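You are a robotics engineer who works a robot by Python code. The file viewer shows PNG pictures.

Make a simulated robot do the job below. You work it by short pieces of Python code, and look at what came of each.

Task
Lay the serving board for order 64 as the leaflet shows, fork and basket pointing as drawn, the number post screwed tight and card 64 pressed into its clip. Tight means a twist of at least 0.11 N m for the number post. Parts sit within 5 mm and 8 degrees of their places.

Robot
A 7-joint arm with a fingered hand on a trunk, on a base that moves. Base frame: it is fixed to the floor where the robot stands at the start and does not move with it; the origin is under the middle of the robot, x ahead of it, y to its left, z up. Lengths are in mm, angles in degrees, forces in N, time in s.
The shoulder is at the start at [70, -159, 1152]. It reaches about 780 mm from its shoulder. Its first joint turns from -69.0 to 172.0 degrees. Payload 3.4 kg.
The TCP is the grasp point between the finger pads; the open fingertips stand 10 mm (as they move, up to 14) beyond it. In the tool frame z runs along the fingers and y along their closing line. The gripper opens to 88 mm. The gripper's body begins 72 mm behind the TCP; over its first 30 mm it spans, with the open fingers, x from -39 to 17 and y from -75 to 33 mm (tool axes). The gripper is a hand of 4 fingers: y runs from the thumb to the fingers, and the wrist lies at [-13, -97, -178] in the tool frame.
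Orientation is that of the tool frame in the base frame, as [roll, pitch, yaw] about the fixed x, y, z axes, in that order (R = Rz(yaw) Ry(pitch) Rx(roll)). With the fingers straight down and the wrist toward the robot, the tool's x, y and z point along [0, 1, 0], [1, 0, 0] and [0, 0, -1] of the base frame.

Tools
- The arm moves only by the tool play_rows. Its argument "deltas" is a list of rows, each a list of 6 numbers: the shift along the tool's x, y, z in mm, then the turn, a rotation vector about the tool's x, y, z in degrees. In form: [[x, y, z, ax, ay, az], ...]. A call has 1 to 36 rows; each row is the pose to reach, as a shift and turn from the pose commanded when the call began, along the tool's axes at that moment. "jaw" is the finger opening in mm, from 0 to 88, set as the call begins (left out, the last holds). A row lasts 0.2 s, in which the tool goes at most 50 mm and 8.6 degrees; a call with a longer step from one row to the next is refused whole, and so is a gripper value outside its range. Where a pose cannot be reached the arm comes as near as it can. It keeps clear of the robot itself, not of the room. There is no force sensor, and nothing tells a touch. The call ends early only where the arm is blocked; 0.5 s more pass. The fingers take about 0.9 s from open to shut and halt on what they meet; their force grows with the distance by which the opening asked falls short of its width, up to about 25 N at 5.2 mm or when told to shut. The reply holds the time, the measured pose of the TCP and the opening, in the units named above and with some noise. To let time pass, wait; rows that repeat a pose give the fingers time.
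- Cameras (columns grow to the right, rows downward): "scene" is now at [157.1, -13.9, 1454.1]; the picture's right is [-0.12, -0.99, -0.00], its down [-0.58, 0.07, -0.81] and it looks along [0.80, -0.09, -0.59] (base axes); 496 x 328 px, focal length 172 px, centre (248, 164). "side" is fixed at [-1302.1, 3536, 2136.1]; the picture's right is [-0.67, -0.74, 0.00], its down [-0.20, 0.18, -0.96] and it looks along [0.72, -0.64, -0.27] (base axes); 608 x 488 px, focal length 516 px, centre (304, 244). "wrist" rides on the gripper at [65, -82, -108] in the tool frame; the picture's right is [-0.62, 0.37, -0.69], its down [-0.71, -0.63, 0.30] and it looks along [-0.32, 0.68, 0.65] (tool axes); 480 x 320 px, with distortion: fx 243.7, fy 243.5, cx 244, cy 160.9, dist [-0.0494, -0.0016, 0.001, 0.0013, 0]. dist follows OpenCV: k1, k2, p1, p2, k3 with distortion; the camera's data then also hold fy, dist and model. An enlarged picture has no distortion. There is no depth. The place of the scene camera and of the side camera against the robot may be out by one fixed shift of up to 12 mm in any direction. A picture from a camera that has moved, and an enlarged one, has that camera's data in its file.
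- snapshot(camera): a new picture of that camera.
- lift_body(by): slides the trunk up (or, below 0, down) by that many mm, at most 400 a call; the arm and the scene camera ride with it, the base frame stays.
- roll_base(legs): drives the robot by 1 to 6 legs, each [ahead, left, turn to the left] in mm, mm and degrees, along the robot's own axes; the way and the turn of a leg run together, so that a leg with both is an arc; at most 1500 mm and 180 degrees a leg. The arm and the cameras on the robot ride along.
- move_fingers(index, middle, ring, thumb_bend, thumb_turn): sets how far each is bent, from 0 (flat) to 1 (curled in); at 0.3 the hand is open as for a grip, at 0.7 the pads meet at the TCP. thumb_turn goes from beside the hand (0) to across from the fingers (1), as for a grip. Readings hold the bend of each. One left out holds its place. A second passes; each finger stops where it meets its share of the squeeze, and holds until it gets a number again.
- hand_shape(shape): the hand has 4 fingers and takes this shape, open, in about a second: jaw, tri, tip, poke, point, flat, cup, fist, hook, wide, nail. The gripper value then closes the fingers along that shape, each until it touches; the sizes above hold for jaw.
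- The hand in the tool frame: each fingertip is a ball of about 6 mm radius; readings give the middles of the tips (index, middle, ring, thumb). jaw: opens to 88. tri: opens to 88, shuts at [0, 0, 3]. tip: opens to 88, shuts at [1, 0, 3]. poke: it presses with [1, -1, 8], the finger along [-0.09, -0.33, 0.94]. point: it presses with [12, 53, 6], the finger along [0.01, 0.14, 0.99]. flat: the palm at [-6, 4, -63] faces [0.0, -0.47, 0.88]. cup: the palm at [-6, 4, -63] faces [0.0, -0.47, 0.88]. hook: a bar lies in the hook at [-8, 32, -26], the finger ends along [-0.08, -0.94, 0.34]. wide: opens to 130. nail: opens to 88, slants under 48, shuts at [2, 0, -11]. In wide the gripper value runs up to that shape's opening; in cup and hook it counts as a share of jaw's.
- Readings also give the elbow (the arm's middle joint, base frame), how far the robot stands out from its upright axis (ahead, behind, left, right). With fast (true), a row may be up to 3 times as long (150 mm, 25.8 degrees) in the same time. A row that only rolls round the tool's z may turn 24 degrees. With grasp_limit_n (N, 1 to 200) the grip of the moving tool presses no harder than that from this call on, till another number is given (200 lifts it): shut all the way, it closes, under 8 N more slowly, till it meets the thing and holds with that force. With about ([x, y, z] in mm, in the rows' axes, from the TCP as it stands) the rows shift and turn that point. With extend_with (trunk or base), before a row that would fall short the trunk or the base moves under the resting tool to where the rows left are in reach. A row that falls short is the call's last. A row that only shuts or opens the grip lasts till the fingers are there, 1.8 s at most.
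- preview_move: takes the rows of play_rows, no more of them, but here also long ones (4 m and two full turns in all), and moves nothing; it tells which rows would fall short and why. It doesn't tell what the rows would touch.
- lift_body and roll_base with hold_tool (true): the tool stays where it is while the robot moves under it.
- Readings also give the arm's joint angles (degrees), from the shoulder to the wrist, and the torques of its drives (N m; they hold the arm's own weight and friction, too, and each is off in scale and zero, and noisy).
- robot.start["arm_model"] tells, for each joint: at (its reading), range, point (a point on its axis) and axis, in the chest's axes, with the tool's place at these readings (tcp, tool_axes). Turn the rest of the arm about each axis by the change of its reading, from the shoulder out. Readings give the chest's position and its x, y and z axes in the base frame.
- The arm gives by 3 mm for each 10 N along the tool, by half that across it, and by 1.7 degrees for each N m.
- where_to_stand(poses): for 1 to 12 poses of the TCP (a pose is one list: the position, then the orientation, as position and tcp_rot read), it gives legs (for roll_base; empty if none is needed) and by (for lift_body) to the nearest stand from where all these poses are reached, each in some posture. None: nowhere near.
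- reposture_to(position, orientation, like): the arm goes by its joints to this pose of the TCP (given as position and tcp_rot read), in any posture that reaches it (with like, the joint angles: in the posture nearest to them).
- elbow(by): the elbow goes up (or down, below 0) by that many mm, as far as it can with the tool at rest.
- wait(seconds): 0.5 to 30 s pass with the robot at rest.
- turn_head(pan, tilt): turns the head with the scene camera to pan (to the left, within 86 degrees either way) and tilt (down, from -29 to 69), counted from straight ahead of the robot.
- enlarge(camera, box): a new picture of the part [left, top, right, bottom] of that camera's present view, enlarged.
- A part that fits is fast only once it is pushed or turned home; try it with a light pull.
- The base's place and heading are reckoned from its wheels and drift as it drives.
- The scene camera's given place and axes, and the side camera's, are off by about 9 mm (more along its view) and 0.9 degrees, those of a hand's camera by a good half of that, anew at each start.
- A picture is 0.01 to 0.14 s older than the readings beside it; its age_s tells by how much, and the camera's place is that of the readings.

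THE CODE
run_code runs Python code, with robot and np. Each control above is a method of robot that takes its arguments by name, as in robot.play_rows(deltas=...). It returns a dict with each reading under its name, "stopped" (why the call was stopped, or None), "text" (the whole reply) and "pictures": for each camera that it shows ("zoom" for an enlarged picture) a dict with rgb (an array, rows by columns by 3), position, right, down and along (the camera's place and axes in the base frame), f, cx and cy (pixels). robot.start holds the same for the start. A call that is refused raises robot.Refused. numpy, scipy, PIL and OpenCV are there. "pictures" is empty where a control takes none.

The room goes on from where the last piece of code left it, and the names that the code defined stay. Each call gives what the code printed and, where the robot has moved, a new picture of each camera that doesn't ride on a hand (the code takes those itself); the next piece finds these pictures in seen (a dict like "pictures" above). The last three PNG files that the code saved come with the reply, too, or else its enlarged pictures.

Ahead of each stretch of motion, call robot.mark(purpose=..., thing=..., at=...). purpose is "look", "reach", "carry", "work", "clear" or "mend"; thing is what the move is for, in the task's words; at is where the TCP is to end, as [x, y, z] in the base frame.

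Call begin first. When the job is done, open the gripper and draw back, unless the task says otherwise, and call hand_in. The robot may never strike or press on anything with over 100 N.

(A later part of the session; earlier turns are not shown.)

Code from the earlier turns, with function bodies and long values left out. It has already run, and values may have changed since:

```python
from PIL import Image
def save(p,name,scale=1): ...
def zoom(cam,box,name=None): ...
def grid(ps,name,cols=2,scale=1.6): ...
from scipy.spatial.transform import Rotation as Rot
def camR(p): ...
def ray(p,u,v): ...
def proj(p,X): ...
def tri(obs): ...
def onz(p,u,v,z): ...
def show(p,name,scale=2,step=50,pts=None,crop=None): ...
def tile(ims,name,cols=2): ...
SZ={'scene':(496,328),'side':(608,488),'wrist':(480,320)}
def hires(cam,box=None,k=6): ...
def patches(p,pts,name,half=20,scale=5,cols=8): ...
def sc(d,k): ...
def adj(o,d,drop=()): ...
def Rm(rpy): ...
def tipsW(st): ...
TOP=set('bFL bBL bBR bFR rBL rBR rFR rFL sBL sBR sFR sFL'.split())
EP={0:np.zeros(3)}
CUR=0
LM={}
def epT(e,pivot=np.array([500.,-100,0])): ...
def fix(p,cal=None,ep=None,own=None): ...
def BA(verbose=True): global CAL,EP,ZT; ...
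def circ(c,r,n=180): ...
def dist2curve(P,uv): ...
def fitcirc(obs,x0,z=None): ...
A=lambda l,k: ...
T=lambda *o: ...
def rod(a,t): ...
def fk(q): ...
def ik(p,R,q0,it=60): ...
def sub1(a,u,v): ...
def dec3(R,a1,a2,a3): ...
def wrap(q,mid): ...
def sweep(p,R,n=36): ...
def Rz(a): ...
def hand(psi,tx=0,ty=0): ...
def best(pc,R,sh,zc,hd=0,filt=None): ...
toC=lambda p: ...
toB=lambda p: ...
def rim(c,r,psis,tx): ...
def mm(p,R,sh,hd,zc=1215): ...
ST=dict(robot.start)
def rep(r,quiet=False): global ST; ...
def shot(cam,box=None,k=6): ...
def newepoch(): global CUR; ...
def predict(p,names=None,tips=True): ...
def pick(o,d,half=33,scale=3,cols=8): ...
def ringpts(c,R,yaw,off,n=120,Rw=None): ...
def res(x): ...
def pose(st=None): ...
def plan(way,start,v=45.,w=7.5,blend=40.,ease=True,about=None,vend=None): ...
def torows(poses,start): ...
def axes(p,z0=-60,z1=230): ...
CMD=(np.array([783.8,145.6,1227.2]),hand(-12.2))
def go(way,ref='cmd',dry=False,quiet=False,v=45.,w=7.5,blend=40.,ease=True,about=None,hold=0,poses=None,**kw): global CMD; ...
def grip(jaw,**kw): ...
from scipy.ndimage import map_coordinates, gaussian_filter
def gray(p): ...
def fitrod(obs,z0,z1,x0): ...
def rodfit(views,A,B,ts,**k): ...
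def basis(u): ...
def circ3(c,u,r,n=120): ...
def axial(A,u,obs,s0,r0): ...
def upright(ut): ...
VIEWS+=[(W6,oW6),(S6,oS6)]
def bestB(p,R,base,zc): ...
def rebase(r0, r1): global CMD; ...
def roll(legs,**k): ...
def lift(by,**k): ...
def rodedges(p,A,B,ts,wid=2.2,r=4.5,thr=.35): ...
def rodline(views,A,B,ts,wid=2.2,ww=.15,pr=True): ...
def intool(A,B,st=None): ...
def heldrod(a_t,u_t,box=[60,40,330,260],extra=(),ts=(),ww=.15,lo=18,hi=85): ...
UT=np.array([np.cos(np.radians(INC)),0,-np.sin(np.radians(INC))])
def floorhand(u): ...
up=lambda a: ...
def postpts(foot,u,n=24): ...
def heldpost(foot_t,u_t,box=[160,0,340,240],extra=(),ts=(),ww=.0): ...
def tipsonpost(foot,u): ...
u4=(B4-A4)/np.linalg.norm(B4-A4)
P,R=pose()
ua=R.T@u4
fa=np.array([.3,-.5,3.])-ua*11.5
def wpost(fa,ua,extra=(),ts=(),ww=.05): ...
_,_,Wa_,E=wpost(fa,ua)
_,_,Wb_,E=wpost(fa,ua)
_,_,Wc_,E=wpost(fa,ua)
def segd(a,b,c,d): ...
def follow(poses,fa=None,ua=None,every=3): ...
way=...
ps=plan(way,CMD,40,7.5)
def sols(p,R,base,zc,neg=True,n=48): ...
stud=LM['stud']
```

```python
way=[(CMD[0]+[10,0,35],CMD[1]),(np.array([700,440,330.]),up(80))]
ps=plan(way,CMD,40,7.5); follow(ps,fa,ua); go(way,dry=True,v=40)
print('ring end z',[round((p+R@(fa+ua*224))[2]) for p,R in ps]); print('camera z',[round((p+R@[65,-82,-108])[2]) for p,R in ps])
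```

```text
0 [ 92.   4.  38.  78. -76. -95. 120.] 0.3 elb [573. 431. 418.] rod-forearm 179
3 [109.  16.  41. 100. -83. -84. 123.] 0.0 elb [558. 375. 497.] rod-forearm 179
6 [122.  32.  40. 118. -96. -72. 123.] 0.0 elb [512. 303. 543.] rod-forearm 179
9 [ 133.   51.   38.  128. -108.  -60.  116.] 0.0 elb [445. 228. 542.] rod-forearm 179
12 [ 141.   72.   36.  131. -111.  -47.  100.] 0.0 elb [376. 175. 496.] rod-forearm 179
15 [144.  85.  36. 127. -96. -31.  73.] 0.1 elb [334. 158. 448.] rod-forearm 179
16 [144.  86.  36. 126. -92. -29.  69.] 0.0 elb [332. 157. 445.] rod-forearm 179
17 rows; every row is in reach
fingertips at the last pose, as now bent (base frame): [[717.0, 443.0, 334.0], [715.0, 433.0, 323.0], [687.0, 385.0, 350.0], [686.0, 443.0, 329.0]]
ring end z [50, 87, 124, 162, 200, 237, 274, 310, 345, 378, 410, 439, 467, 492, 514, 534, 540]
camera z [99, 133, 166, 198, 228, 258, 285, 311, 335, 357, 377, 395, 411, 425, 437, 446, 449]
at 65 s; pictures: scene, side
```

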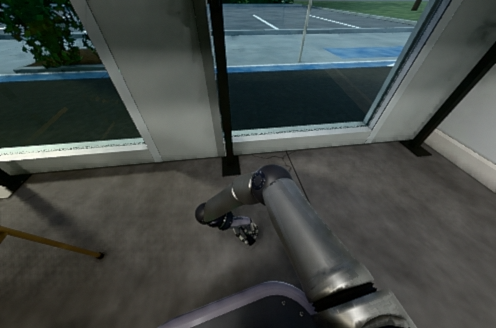

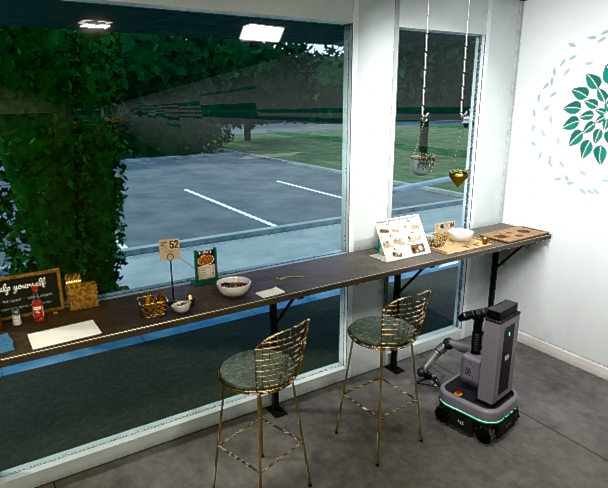

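```python
robot.mark(purpose='carry',thing='number post',at=[722,-427,1100])
way=[(CMD[0]+[10,0,35],CMD[1]),(np.array([692,425,365.]),up(80))]
go(way,v=36,w=6.5)
_,_,Wd_,E=wpost(fa,ua)
tile([show(w,None,.7,0,axes(w)) for w in(Wc_,Wd_)],'g1.png',3)
```

```text
{'time': 69.9, 'position': [692.5, 423.6, 365.2], 'tcp_rot': [179.8, -50.1, 80.0], 'width': 17.9, 'bend': [0.62, 0.63, 1.0, 0.61, 1.0], 'fingertips': [[5.9, 15.1, 3.0], [-7.6, 14.6, 2.2], [-21.3, -3.8, -56.0], [0.6, -14.9, 1.9]], 'joint angles': [149.7, 89.9, 38.9, 125.0, -85.4, -37.7, 63.5], 'joint torques': [4.2, -9.91, 6.16, -0.34, -0.06, 0.68, 0.03], 'elbow': [319.5, 153.3, 430.5], 'chest position': [220.6, 591.8, 426.7], 'robot x, y, heading': [222.7, 592.4, 0.2]}
meas-cmd [ 0.5 -1.4  0.2] [ 0.08 -0.14 -0.15]
rod [696.65 427.46 381.82] [708.68 420.33 511.33] [('wrist', 16, -0.0, 4.6)]
in tool [15.65  3.44 -7.18] [-1.58  5.89 -1.36]
at 70 s; pictures: scene, side, g1.png
```

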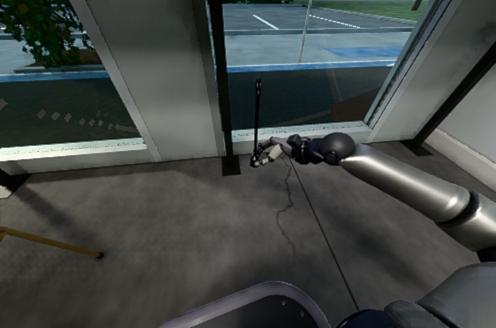

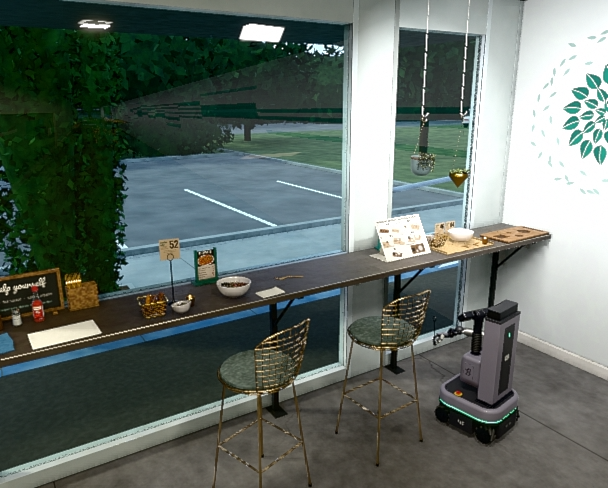

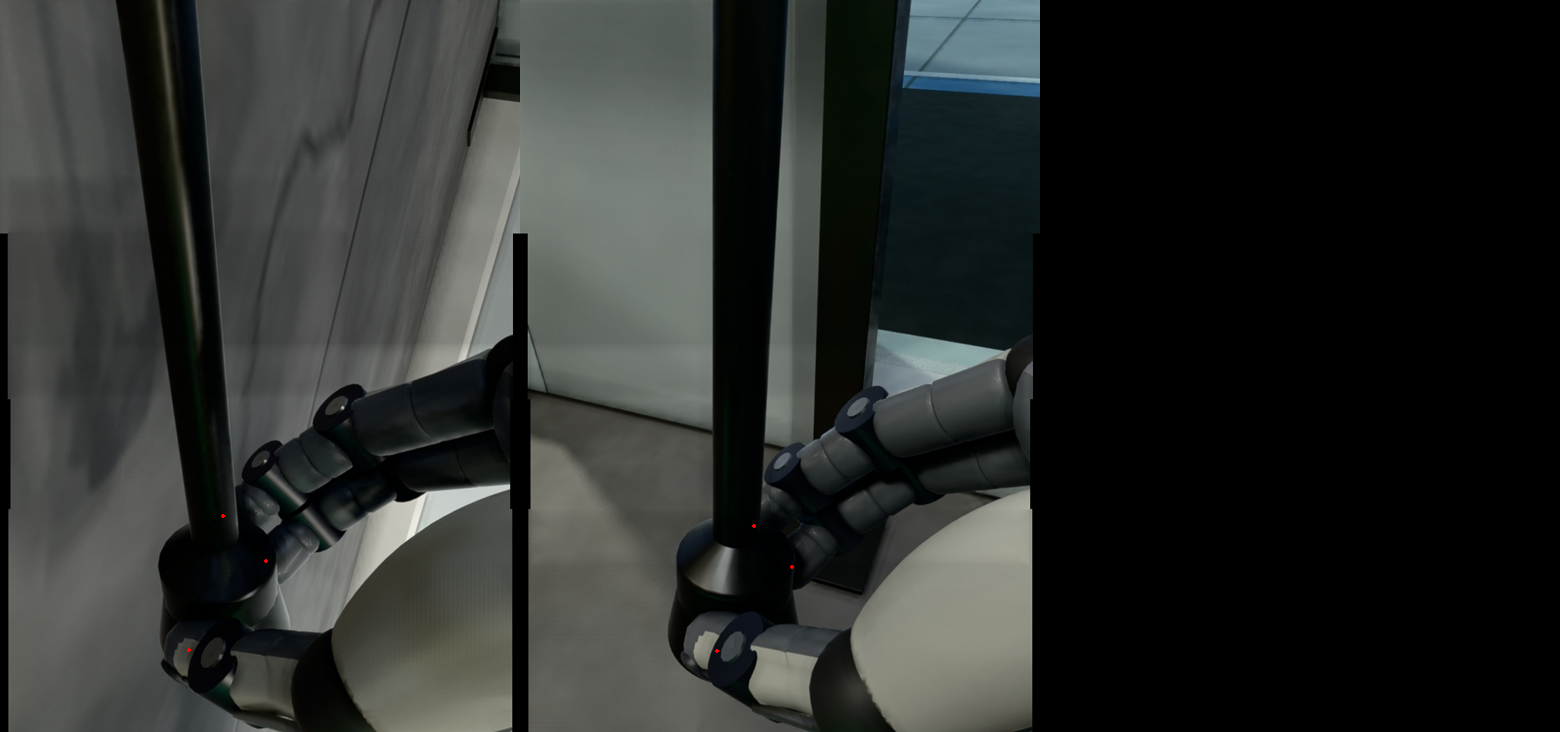

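```python
def boxaround(cam,X,w,h):
    r=robot.snapshot(camera=cam)['pictures'][cam]; r=dict(r); r['cam']=cam; r['ep']=CUR; u,v=proj(fix(r),X)[0]; W,H=SZ[cam]
    u=np.clip(u,w/2,W-w/2); v=np.clip(v,h/2,H-h/2); return [float(u-w/2),float(v-h/2),float(u+w/2),float(v+h/2)]
def fullpost(fa,ua,name='g1.png'):
    P,R=pose(); f=P+R@fa; u=R@ua
    Sx=shot('scene',boxaround('scene',f+u*110,82,110)); Dx=shot('side',boxaround('side',f+u*110,101,81))
    A,u,W,E=wpost(fa,ua,[Sx,Dx],[np.linspace(.1,.95,14),np.linspace(.1,.95,12)],ww=0)
    return A,u,W,Sx,Dx,E
A,u,W,Sx,Dx,E=fullpost(fa,ua); f=A-30*u; M=postpts(f,u)
tile([show(W,None,1,0,np.vstack([axes(W),proj(fix(W),M)])),show(Sx,None,1.6,0,np.vstack([axes(Sx),proj(fix(Sx),M)]))],'g1.png'); tipsonpost(f,u)
```

```text
rod [697.73 427.64 381.76] [712.79 421.49 511.13] [('wrist', 16, -0.06, 4.71), ('scene', 14, 0.28, 4.37), ('side', 12, -1.36, 4.09)]
in tool [15.84  4.47 -6.86] [-1.25  7.12 -0.77]
index s 17.5 lat 0.8 y 14.4 r 12.3
middle s 7.9 lat -8.6 y 13.9 r 15.6
thumb s 10.5 lat -3.5 y -15.6 r 17.4
at 70 s; pictures: g1.png
```

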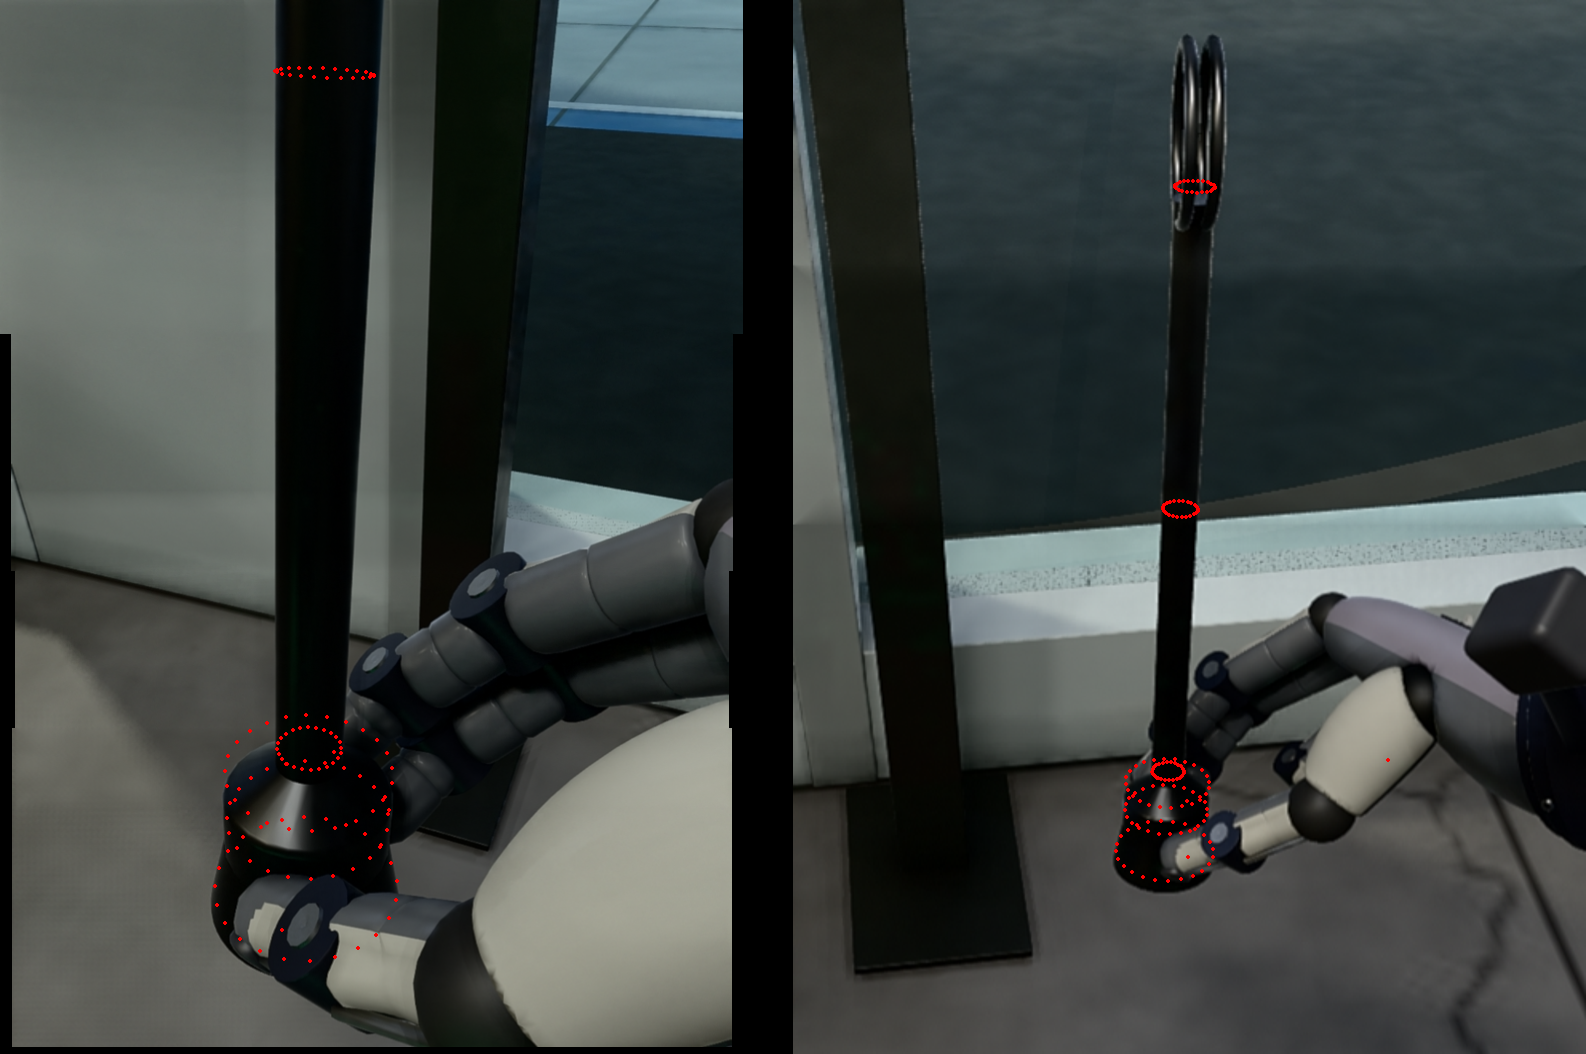

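```python
P,R=pose(); ua=R.T@u; fa=R.T@(f-3.5*u-P); Wprev=W
r=roll([[-262,-510,0]])
def cmp(Wa,Wb,name='g1.png'):
    h=min(Wa['rgb'].shape[0],Wb['rgb'].shape[0]); w=min(Wa['rgb'].shape[1],Wb['rgb'].shape[1]); a=Wa['rgb'][:h,:w].mean(2); b=Wb['rgb'][:h,:w].mean(2)
    n=lambda g:(255*(g/g.max())**.6)
    im=Image.fromarray(np.stack([n(a),n(b),n(b)],-1).astype(np.uint8))
    if name: im.save(name)
    return im
_,_,W,E=wpost(fa,ua); cmp(Wprev,W)
```

```text
{'time': 73.2, 'position': [436.8, -80.1, 364.9], 'tcp_rot': [179.8, -50.1, 80.1], 'width': 17.6, 'bend': [0.62, 0.63, 1.0, 0.61, 1.0], 'fingertips': [[5.9, 15.1, 3.0], [-6.8, 13.8, 3.4], [-21.3, -3.8, -56.0], [-1.2, -15.4, 2.4]], 'joint angles': [149.7, 89.8, 38.9, 125.0, -85.5, -37.7, 63.6], 'joint torques': [4.45, -9.12, 6.27, -0.28, 0.07, 0.6, -0.07], 'elbow': [63.7, -350.6, 432.3], 'chest position': [-36.6, 87.7, 426.6], 'robot x, y, heading': [-36.0, 85.7, 0.2]}
rod [436.09 -75.77 378.64] [450.46 -84.98 507.55] [('wrist', 16, -0.0, 4.59)]
in tool [13.2  -1.43 -5.64] [-2.18  7.07 -1.81]
at 73 s; pictures: scene, side, g1.png
```

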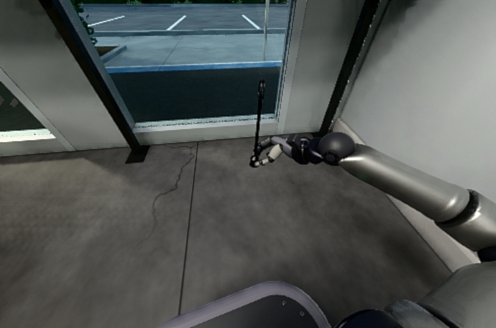

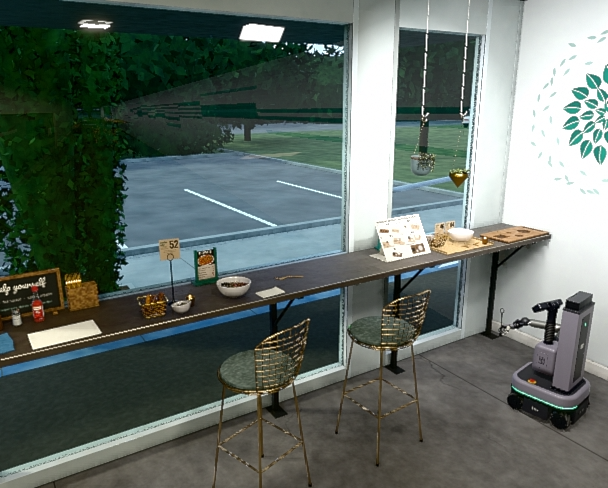

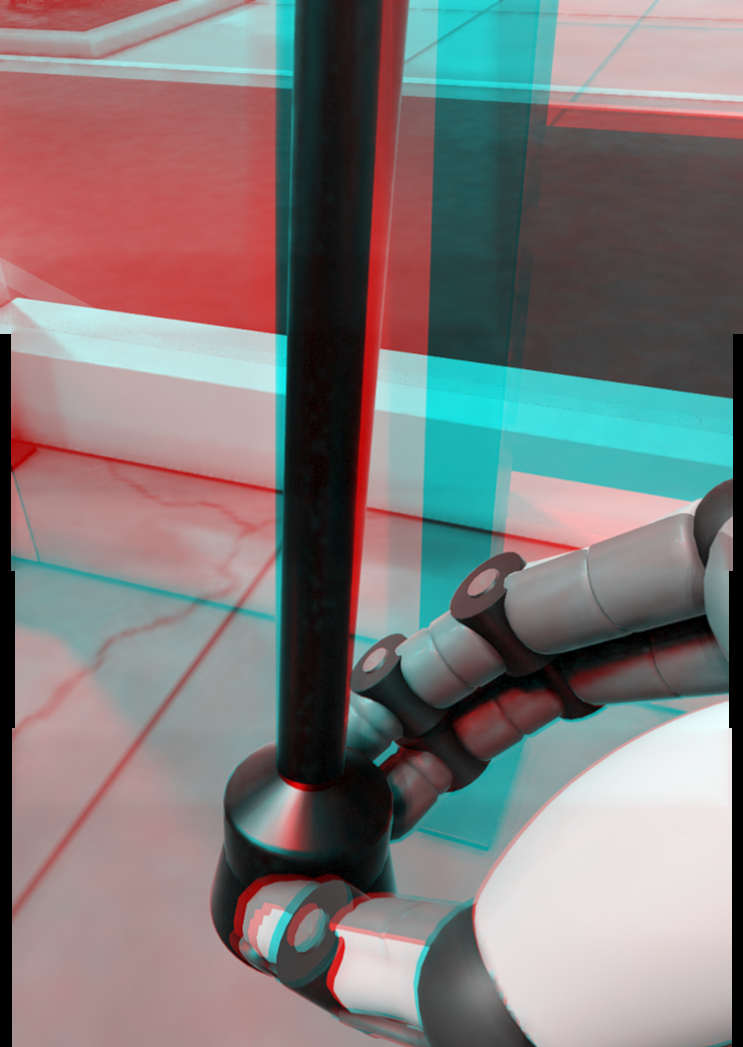

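```python
Wprev=W
r=go(None,poses=[CMD,CMD],grasp_limit_n=8)
_,_,W,E=wpost(fa,ua); a=cmp(Wprev,W,None); Wprev=W
rep(robot.wait(seconds=1.5))
_,_,W,E=wpost(fa,ua); tile([a,cmp(Wprev,W,None)],'g1.png')
```

```text
{'time': 74.1, 'position': [437.0, -80.2, 364.7], 'tcp_rot': [179.8, -50.1, 80.1], 'width': 18.0, 'bend': [0.62, 0.63, 1.0, 0.61, 1.0], 'fingertips': [[7.2, 15.0, 3.1], [-7.9, 13.8, 2.8], [-21.3, -3.8, -56.0], [-1.1, -16.3, 1.4]], 'joint angles': [149.7, 89.9, 38.8, 125.0, -85.4, -37.7, 63.5], 'joint torques': [4.55, -9.23, 6.34, -0.16, 0.03, 0.6, -0.02], 'elbow': [64.7, -352.0, 430.3], 'chest position': [-36.4, 87.8, 426.6], 'robot x, y, heading': [-35.9, 85.8, 0.2]}
meas-cmd [ 0.7 -1.5  0. ] [ 0.08 -0.14 -0.15]
rod [435.91 -75.17 378.52] [444.61 -80.81 508.26] [('wrist', 16, -0.01, 4.58)]
in tool [13.66 -1.92 -5.21] [-1.22  4.33 -1.16]
{'time': 75.6, 'position': [437.0, -80.3, 364.7], 'tcp_rot': [179.8, -50.1, 80.1], 'width': 18.9, 'bend': [0.61, 0.63, 1.0, 0.61, 1.0], 'fingertips': [[7.2, 15.0, 3.1], [-6.3, 14.1, 3.4], [-21.3, -3.8, -56.0], [0.4, -16.9, 2.0]], 'joint angles': [149.7, 89.9, 38.8, 125.0, -85.4, -37.7, 63.5], 'joint torques': [4.57, -9.31, 6.41, -0.15, 0.03, 0.6, 0.0], 'elbow': [64.7, -352.0, 430.3], 'chest position': [-36.4, 87.7, 426.6], 'robot x, y, heading': [-35.9, 85.8, 0.2]}
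rod [436.02 -74.94 378.52] [449.47 -80.43 507.72] [('wrist', 16, -0.0, 4.6)]
in tool [13.88 -1.87 -4.95] [-1.09  6.39 -0.72]
at 76 s; pictures: scene, side, g1.png
```

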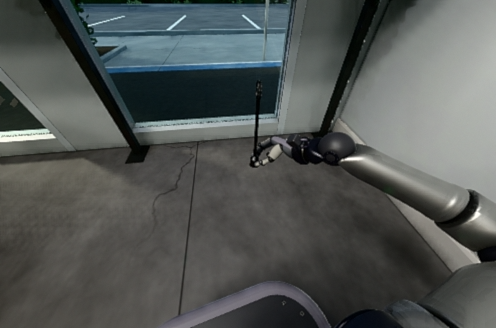

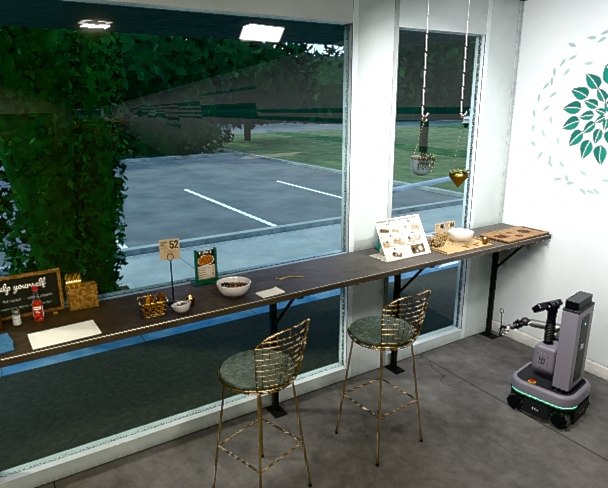

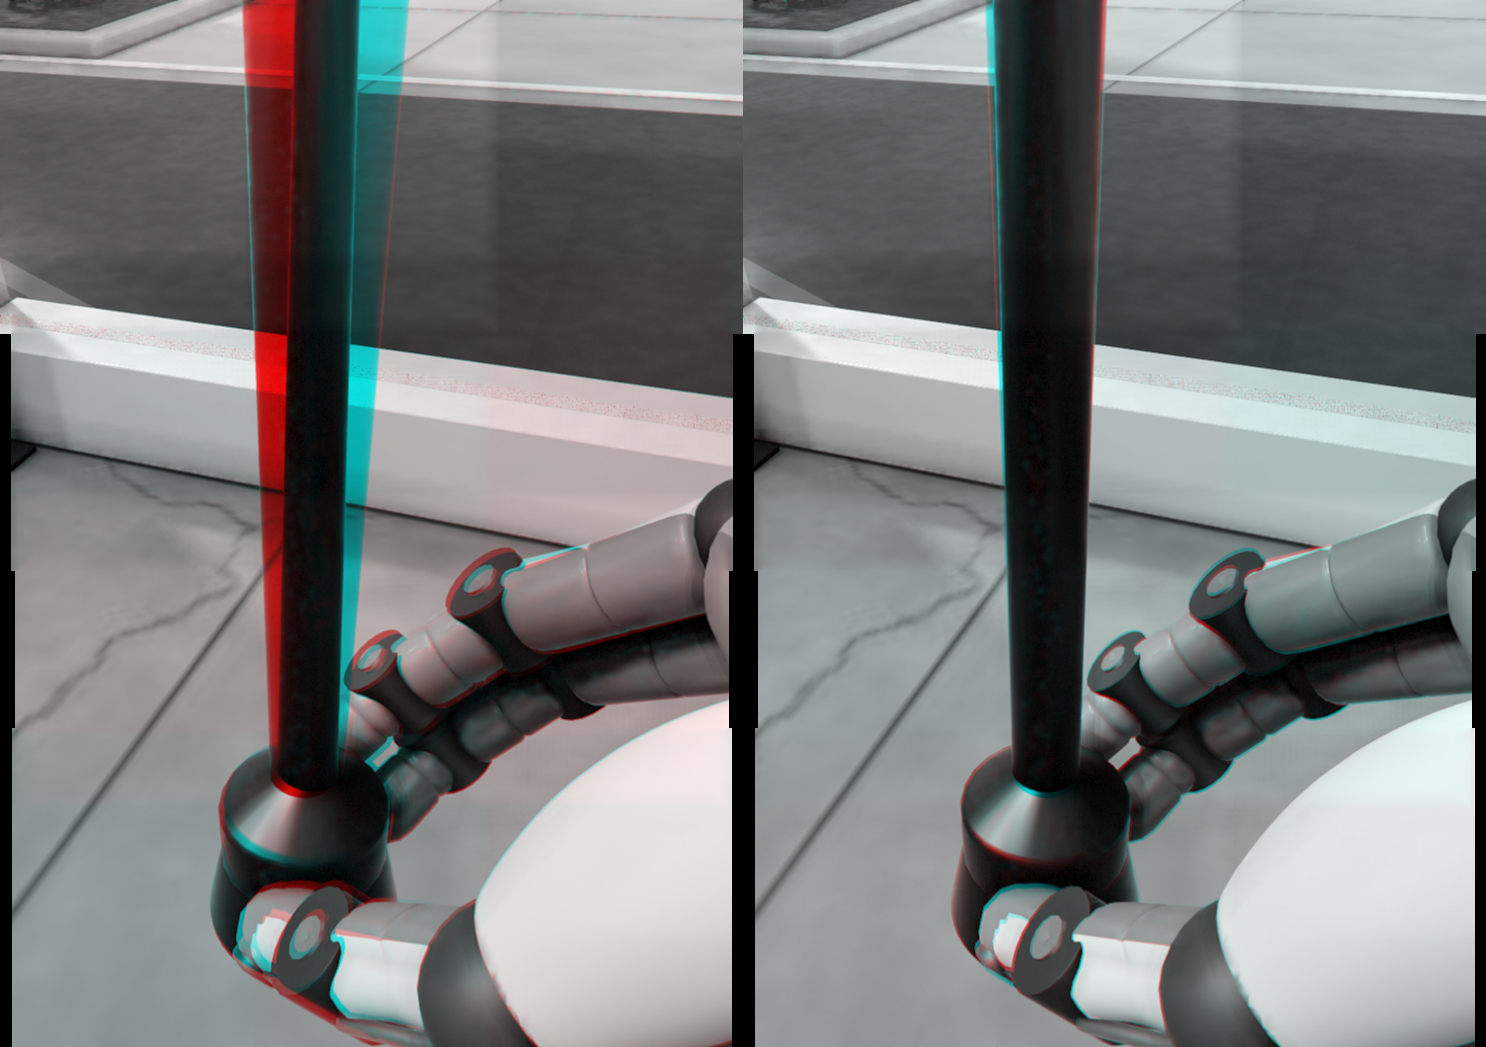

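```python
Wprev=W; lift(400); _,_,W,E=wpost(fa,ua); cmp(Wprev,W)
```

```text
{'time': 81.0, 'position': [437.4, -79.6, 763.9], 'tcp_rot': [179.8, -50.1, 80.1], 'width': 18.9, 'bend': [0.61, 0.63, 1.0, 0.61, 1.0], 'fingertips': [[7.2, 15.0, 3.1], [-6.3, 14.1, 3.4], [-21.3, -3.8, -56.0], [0.4, -16.9, 2.0]], 'joint angles': [151.2, 89.7, 37.4, 125.0, -85.4, -37.6, 63.8], 'joint torques': [4.22, -10.08, 6.18, -0.43, 0.02, 0.65, -0.02], 'elbow': [65.2, -349.5, 829.6], 'chest position': [-35.5, 87.9, 824.1], 'robot x, y, heading': [-35.9, 85.8, 0.2]}
rod [440.53 -76.23 777.15] [448.5  -85.35 906.81] [('wrist', 16, -0.01, 4.55)]
in tool [12.64  2.53 -5.53] [-2.27  4.28 -2.32]
at 81 s; pictures: scene, side, g1.png
```

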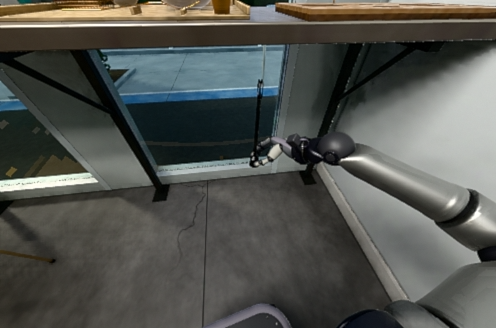

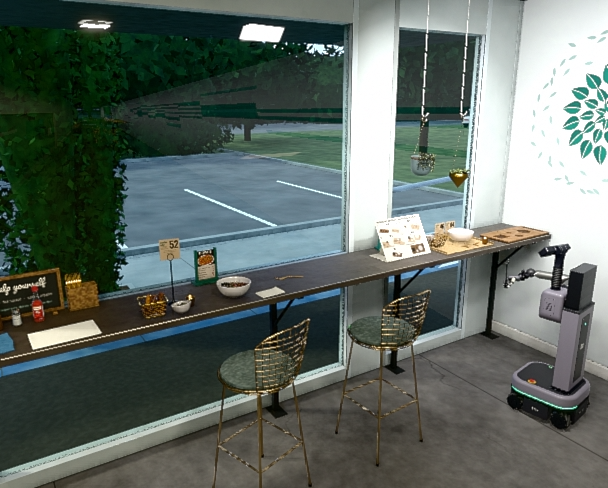

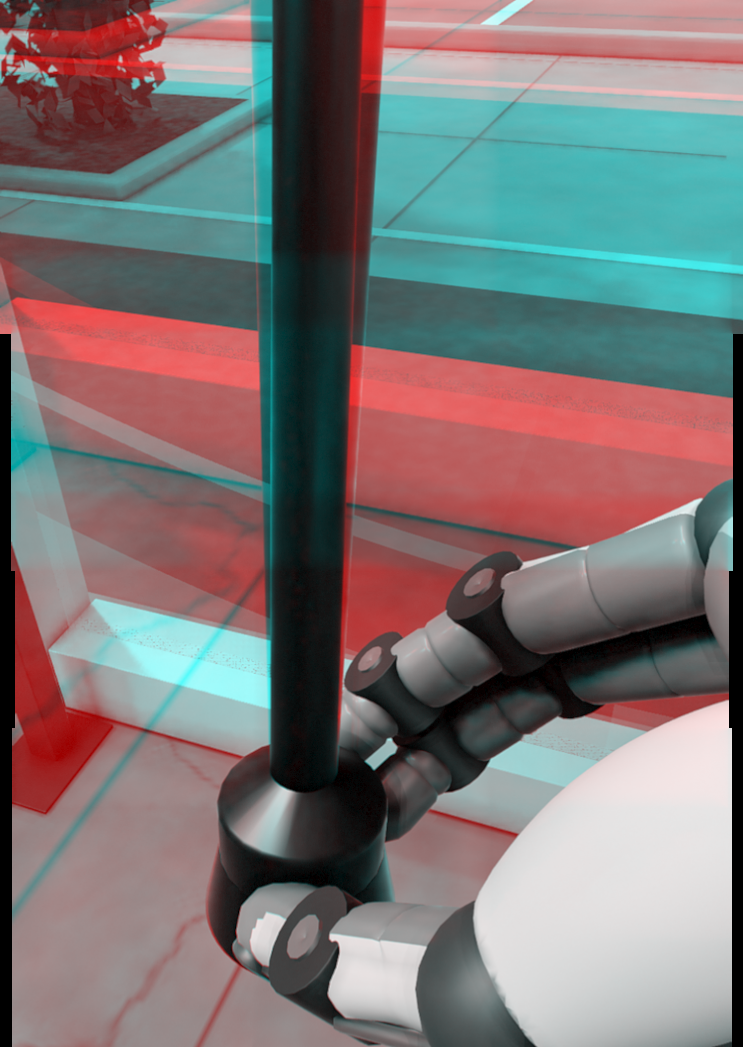

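```python
Wprev=W; lift(388); print(ST['position'],ST['trunk travel left (down, up)'])
assert ST['position'][2]>1135
_,_,W,E=wpost(fa,ua); a=cmp(Wprev,W,None); Wprev=W
r=roll([[292,-88,0]])
_,_,W,E=wpost(fa,ua); tile([a,cmp(Wprev,W,None)],'g1.png')
S8=shot('scene',[130,60,496,265]); oS8=predict(S8,list(TOP)+['stud','c46TL','c46TR','c64TL','c64TR','trayFR','rest2B','rest1F','hR','railB','wallB'],False)
show(S8,'g2.png',.7,200,list(oS8.values())); patches(S8,oS8,'g3.png',33,3)
```

```text
{'time': 86.6, 'position': [437.8, -79.6, 1152.0], 'tcp_rot': [179.8, -50.1, 80.1], 'width': 16.5, 'bend': [0.62, 0.65, 1.0, 0.63, 1.0], 'fingertips': [[7.6, 15.2, 3.4], [-7.0, 11.8, 2.7], [-21.3, -3.8, -56.0], [-0.1, -15.2, 3.1]], 'joint angles': [154.6, 89.6, 34.1, 125.0, -85.2, -37.6, 63.8], 'joint torques': [4.94, -10.45, 6.63, -0.38, 0.1, 0.53, 0.02], 'elbow': [65.7, -350.5, 1219.8], 'chest position': [-36.2, 86.3, 1213.0], 'robot x, y, heading': [-35.9, 85.8, 0.2]}
[437.8, -79.6, 1152.0] [-837.0, 3.0]
rod [ 420.33  -87.69 1167.11] [ 474.97  -80.24 1292.12] [('wrist', 7, -0.06, 4.28)]
in tool [  4.55 -15.75 -18.16] [ 0.83 22.13  8.66]
{'time': 88.8, 'position': [730.2, -166.2, 1153.8], 'tcp_rot': [179.6, -50.1, 80.2], 'width': 16.5, 'bend': [0.62, 0.65, 1.0, 0.63, 1.0], 'fingertips': [[7.6, 15.2, 3.4], [-7.0, 11.8, 2.7], [-21.3, -3.8, -56.0], [-0.1, -15.2, 3.1]], 'joint angles': [154.7, 89.6, 34.2, 125.1, -85.3, -37.8, 63.9], 'joint torques': [4.15, -10.1, 6.06, -0.46, 0.09, 0.63, -0.06], 'elbow': [360.7, -438.3, 1220.0], 'chest position': [258.0, -0.4, 1213.1], 'robot x, y, heading': [260.2, -1.6, 0.2]}
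rod [ 717.24 -172.47 1168.44] [ 791.59 -168.08 1291.14] [('wrist', 7, -0.05, 4.2)]
in tool [  5.85 -11.59 -15.9 ] [-1.97 29.13 10.82]
at 89 s; pictures: scene, side, g1.png, g2.png, g3.png
```

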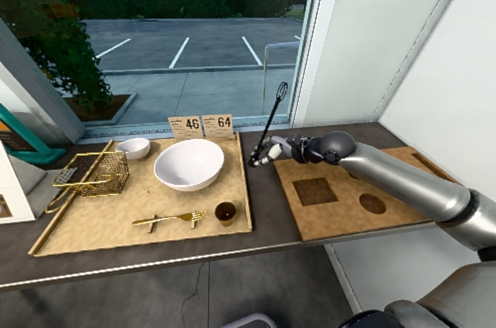

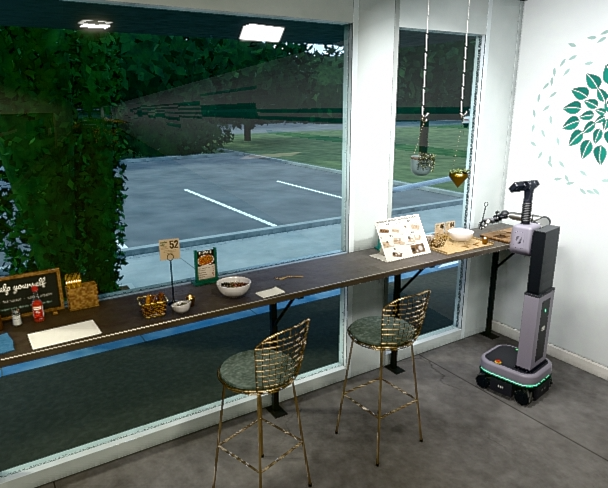

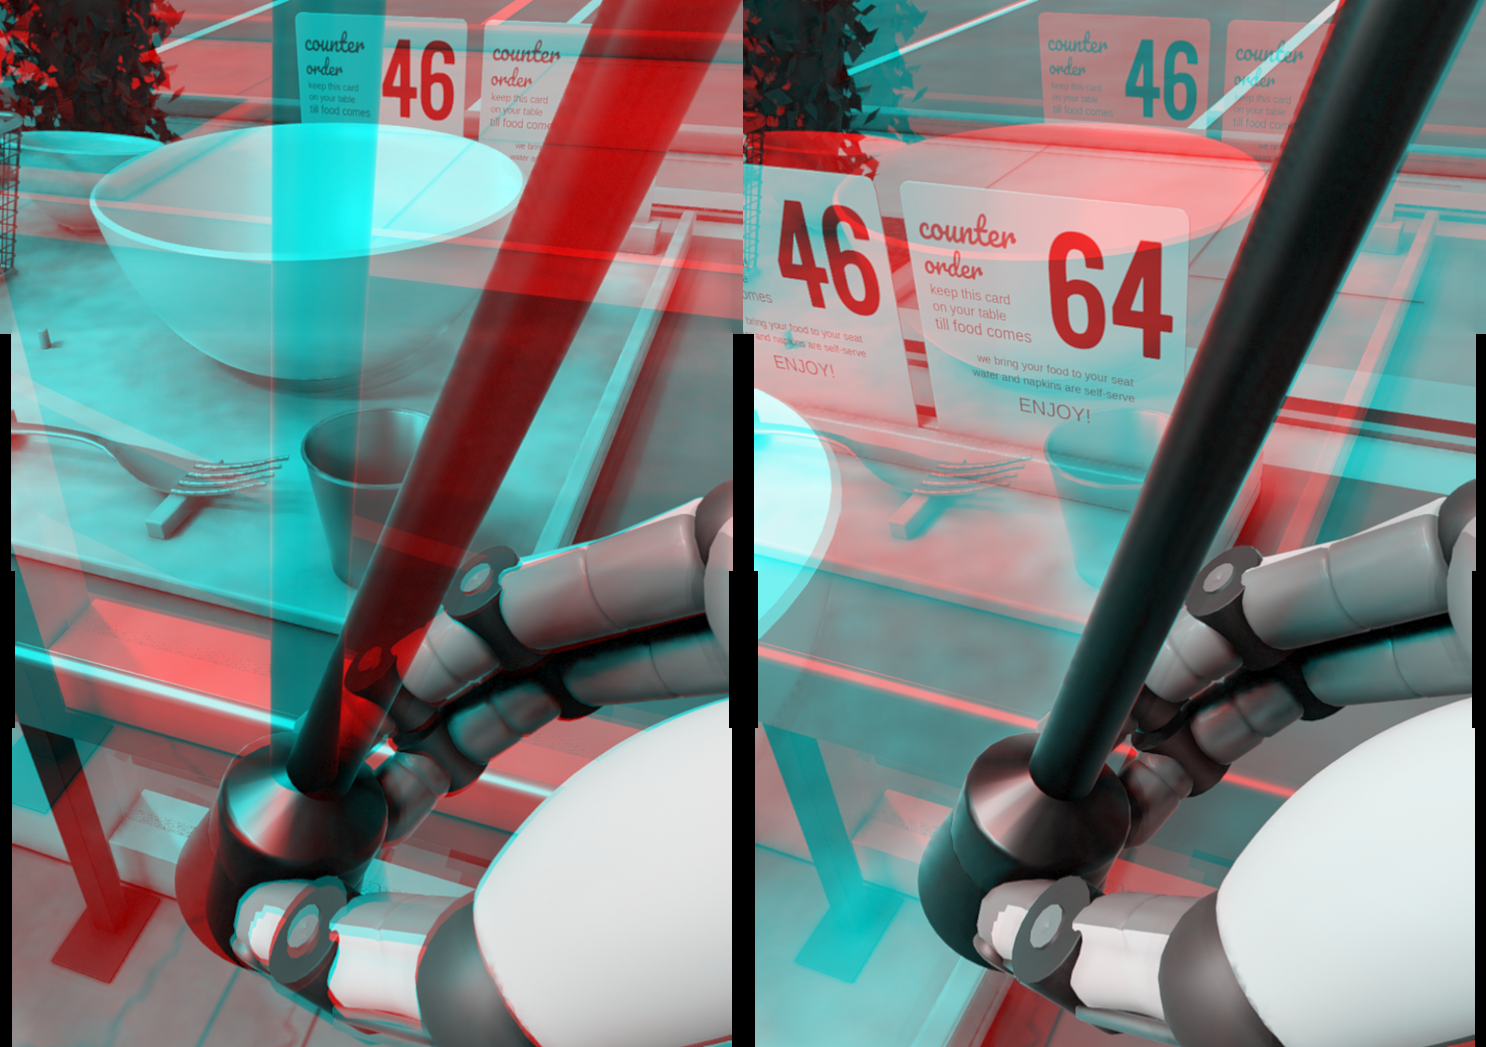

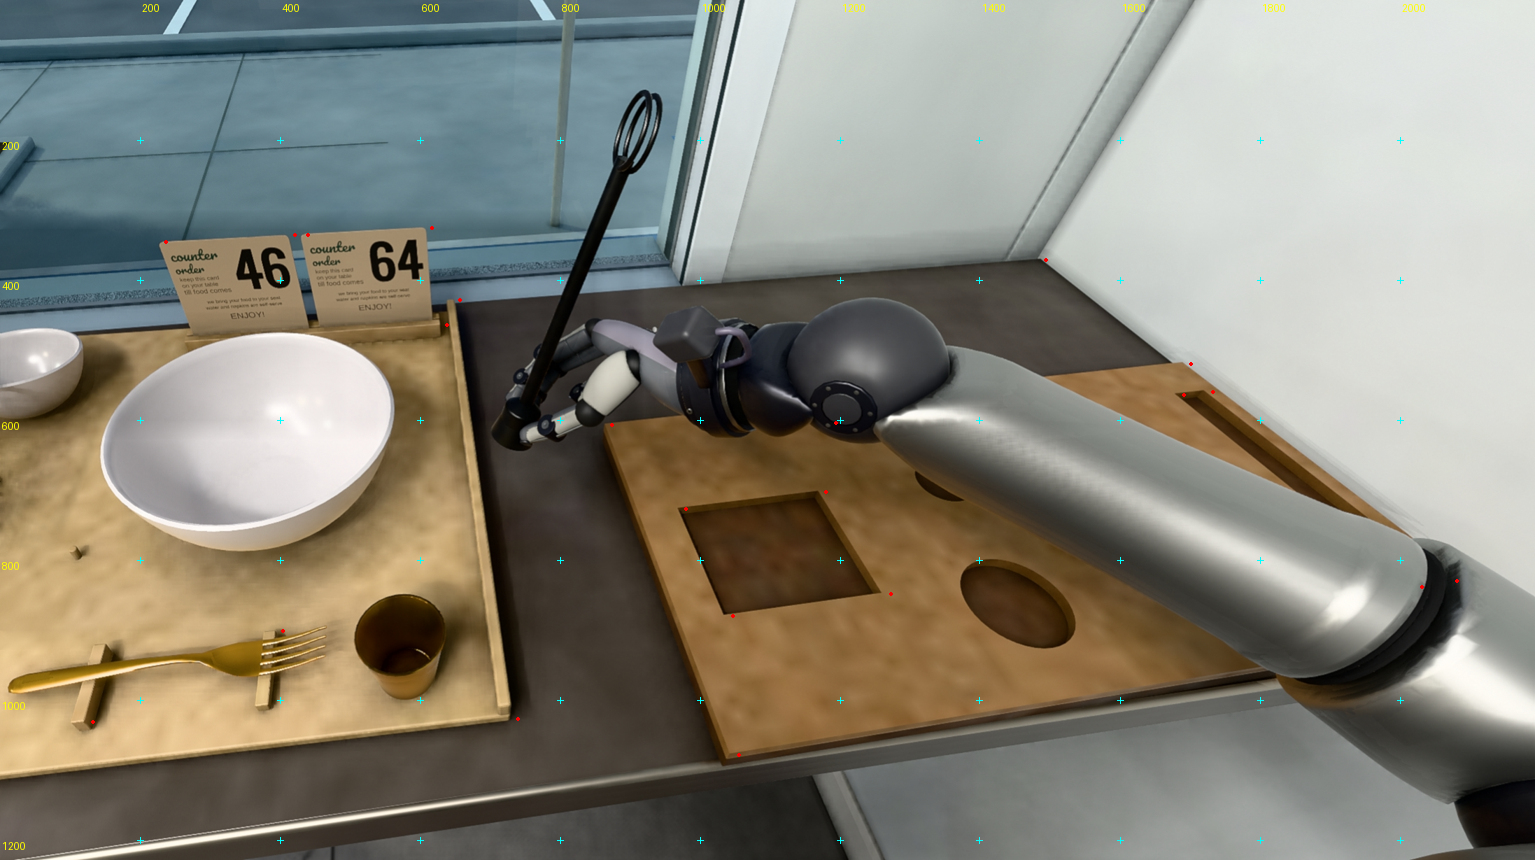

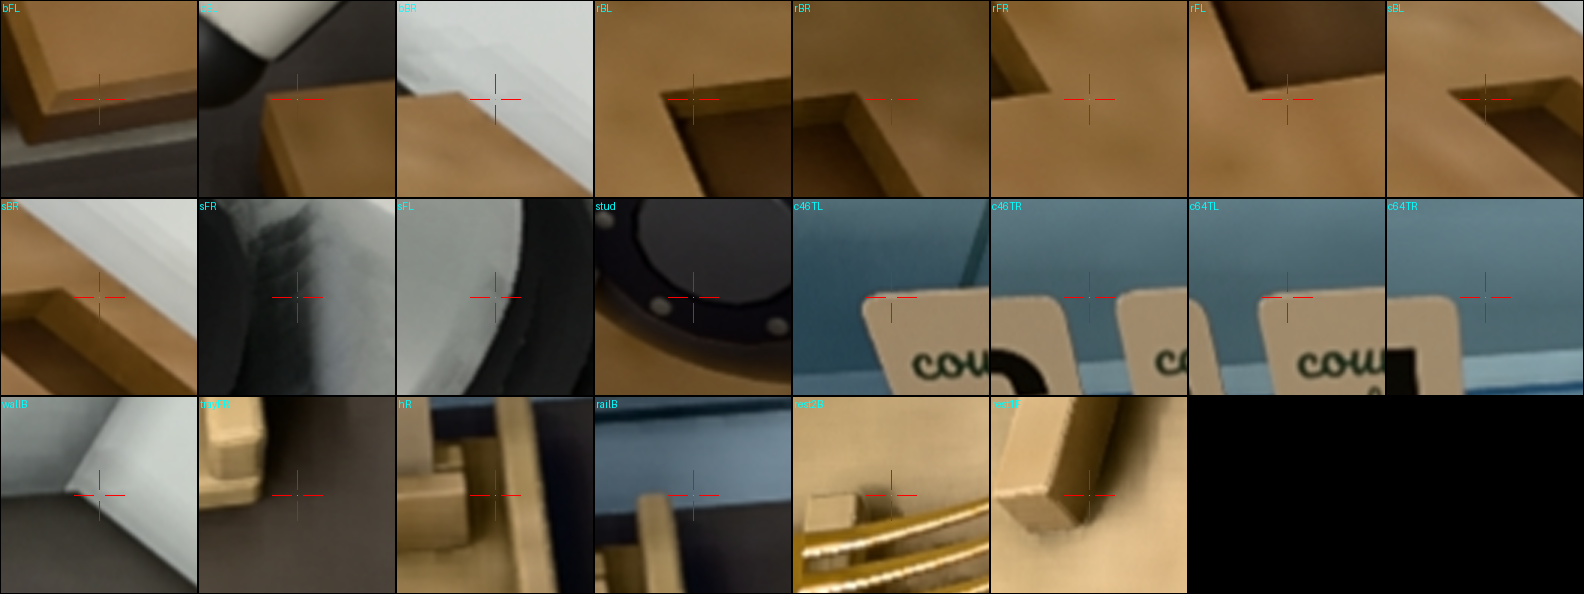

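```python
oS8=pick(oS8,dict(bFL=(56,93),bBL=(265,95),bBR=(460,92),rBL=(659,94),rBR=(856,92),rFR=(1051,92),rFL=(1250,91),sBL=(1448,90),sBR=(62,288),c46TL=(859,294),c46TR=(1060,295),c64TL=(1255,294),c64TR=(1454,296),wallB=(67,491),trayFR=(260,480),hR=(465,485),railB=(667,493),rest2B=(857,493),rest1F=(1045,490)))
def drop_unused():
    used={p['ep'] for p,o in VIEWS}|{0,CUR}
    for e in list(EP):
        if e not in used: EP.pop(e)
def newepoch():
    global CUR
    CUR=max(max(EP),CUR)+1; EP[CUR]=np.zeros(3)
VIEWS.append((S8,oS8)); drop_unused(); BA(2)
print('stud',LM['stud'])
s8=fix(S8); Dx=shot('side',[440,170,541,251]); P,R=pose()
top_=ray(s8,623/.7,162/.7); base=P+R@np.array([.3,0,3.]); 
o_,d=top_; t=np.linspace(300,700,400); X=o_+t[:,None]*d; dist=np.abs(np.linalg.norm(X-base,axis=1)-174); idx=[i for i in range(1,399) if dist[i]<dist[i-1] and dist[i]<=dist[i+1]]; print([X[i] for i in idx])
show(Dx,'g1.png',1.8,100,np.vstack([axes(Dx),proj(fix(Dx),X[idx])]))
```

```text
cost 53.1 ZT 1070.7 +- 0.8
{'scene': array([ 0.78, -0.63, 10.04,  0.85,  0.05, -0.3 ,  1.92, -5.78, -7.54]), 'side': array([ 7.31, -4.17, 16.94, -0.08, -0.19,  0.26]), 'wrist': array([-2.35, -0.87,  5.28, -0.21,  0.18,  0.07])}
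wrist sd [0.58 0.55 0.86 0.09 0.1  0.11]
EP {5: array([0., 0., 0.]), 1: array([2.28, 4.55, 0.13]), 0: array([1.47, 2.86, 0.07])}
scene rms 1.1 {'index': 3.4, 'middle': 2.1, 'thumb': 2.5}
side rms 1.1 {'rBL': 2.5, 'sFL': 2.1}
wrist rms 2.0 {'index': 4.9, 'middle': 6.3, 'ringf': 2.8, 'hR': 2.4}
scene rms 1.0 {'thumb': 3.2}
wrist rms 2.7 {'index': 2.9, 'middle': 4.9, 'ringf': 7.1}
side rms 0.4 {}
wrist rms 0.4 {}
scene rms 0.6 {}
scene rms 0.8 {}
stud [ 725.4 -421.9 1081. ]
[array([ 733.9, -212.3, 1319.2]), array([ 805.1, -250.1, 1283.5])]
at 89 s; pictures: g1.png
```

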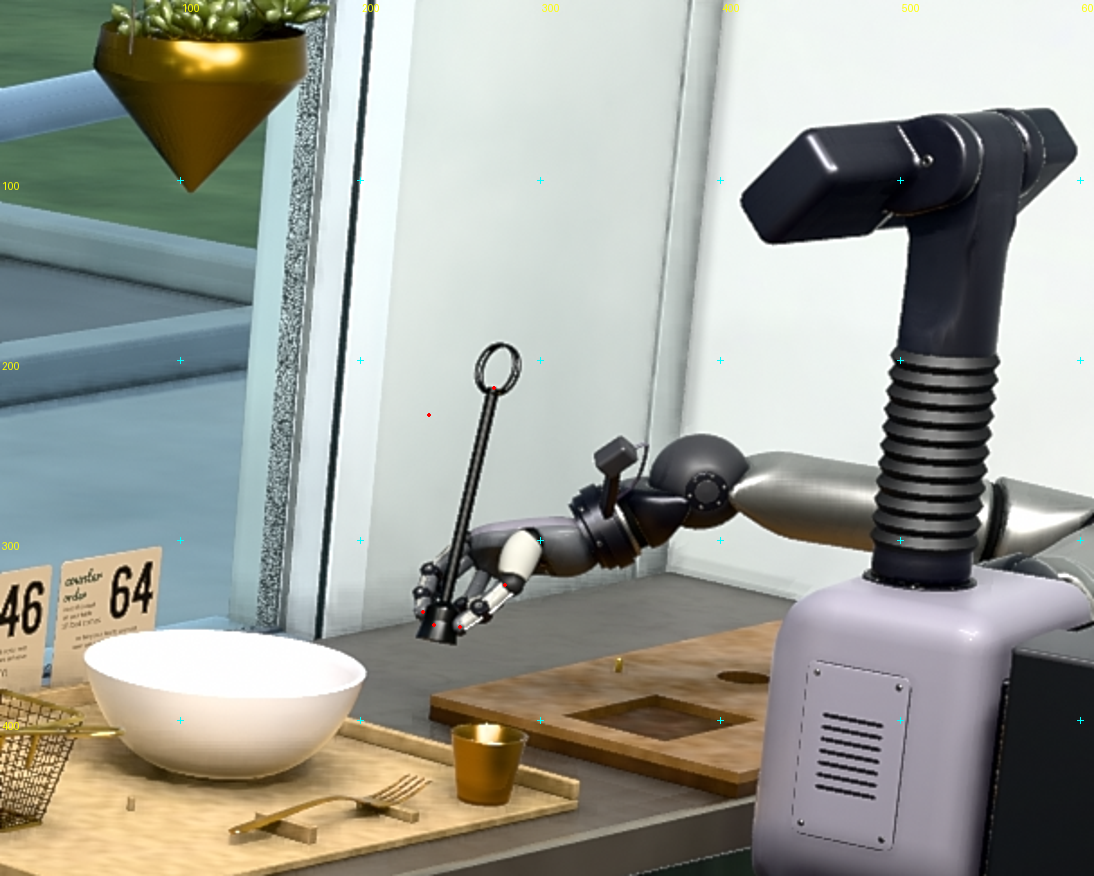

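```python
def autocirc(p,c,u,r,n=60,win=2.5,keep=None,thr=1.0,sign=None):
    # edge points near a projected circle; win in mm
    q=fix(p); g=gray(p); X=circ3(c,u,r,n); uv=proj(q,X); out=[]; k=q['f']/((c-q['position'])@q['along']); H,W=g.shape
    for i in range(n):
        if keep is not None and not keep(X[i],uv[i]): continue
        if not(10<uv[i][0]<W-10 and 10<uv[i][1]<H-10): continue
        t=uv[(i+1)%n]-uv[i-1]; t/=np.linalg.norm(t); nn=np.array([-t[1],t[0]])
        if nn@(uv[i]-uv.mean(0))<0: nn=-nn
        s=np.arange(-win*k,win*k,.25); pr=np.mean([map_coordinates(g,[uv[i][1]+nn[1]*s+t[1]*j,uv[i][0]+nn[0]*s+t[0]*j],order=1,mode='nearest') for j in(-1.5,0,1.5)],0); gr=np.gradient(pr)*4
        gr=np.abs(gr) if sign is None else gr*sign; j=gr.argmax()
        if gr[j]>thr and 0<j<len(s)-1: out.append(uv[i]+nn*s[j])
    return np.array(out)
u=(X[idx[0]]-base); u/=np.linalg.norm(u); f=base-u*14; P,R=pose(); fa,ua=R.T@(f-P),R.T@u
W=shot('wrist',[160,0,360,280],4)
A,B,E=rodline([W,S8,Dx],f+u*30,f+u*160,[np.linspace(.1,.6,16),np.linspace(.25,.95,14),np.linspace(.3,.95,12)],ww=.01,wid=3); u=(B-A)/np.linalg.norm(B-A)
tp=tri([(fix(S8),623/.7,161/.7),(fix(Dx),493/1.8,389/1.8)])[0]; f=A+u*((tp-A)@u-189); M=postpts(f,u); print(f,np.degrees(u)); tipsonpost(f,u)
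tile([show(W,None,1,0,np.vstack([axes(W),proj(fix(W),M)])),show(S8,None,4,0,np.vstack([axes(S8),proj(fix(S8),M)]),(680,460,900,680))],'g1.png')
```

```text
rod [ 733.64 -166.07 1168.04] [ 736.65 -206.56 1291.62] [('wrist', 16, -0.04, 4.77), ('scene', 14, 0.21, 4.44), ('side', 12, -0.5, 4.3)]
[ 732.9 -156.3 1138.4] [  1.3 -17.8  54.4]
index s 20.1 lat 3.2 y 14.3 r 13.1
middle s 12.6 lat -9.4 y 10.9 r 13.7
thumb s 13.8 lat -3.4 y -16.1 r 17.6
at 89 s; pictures: g1.png
```

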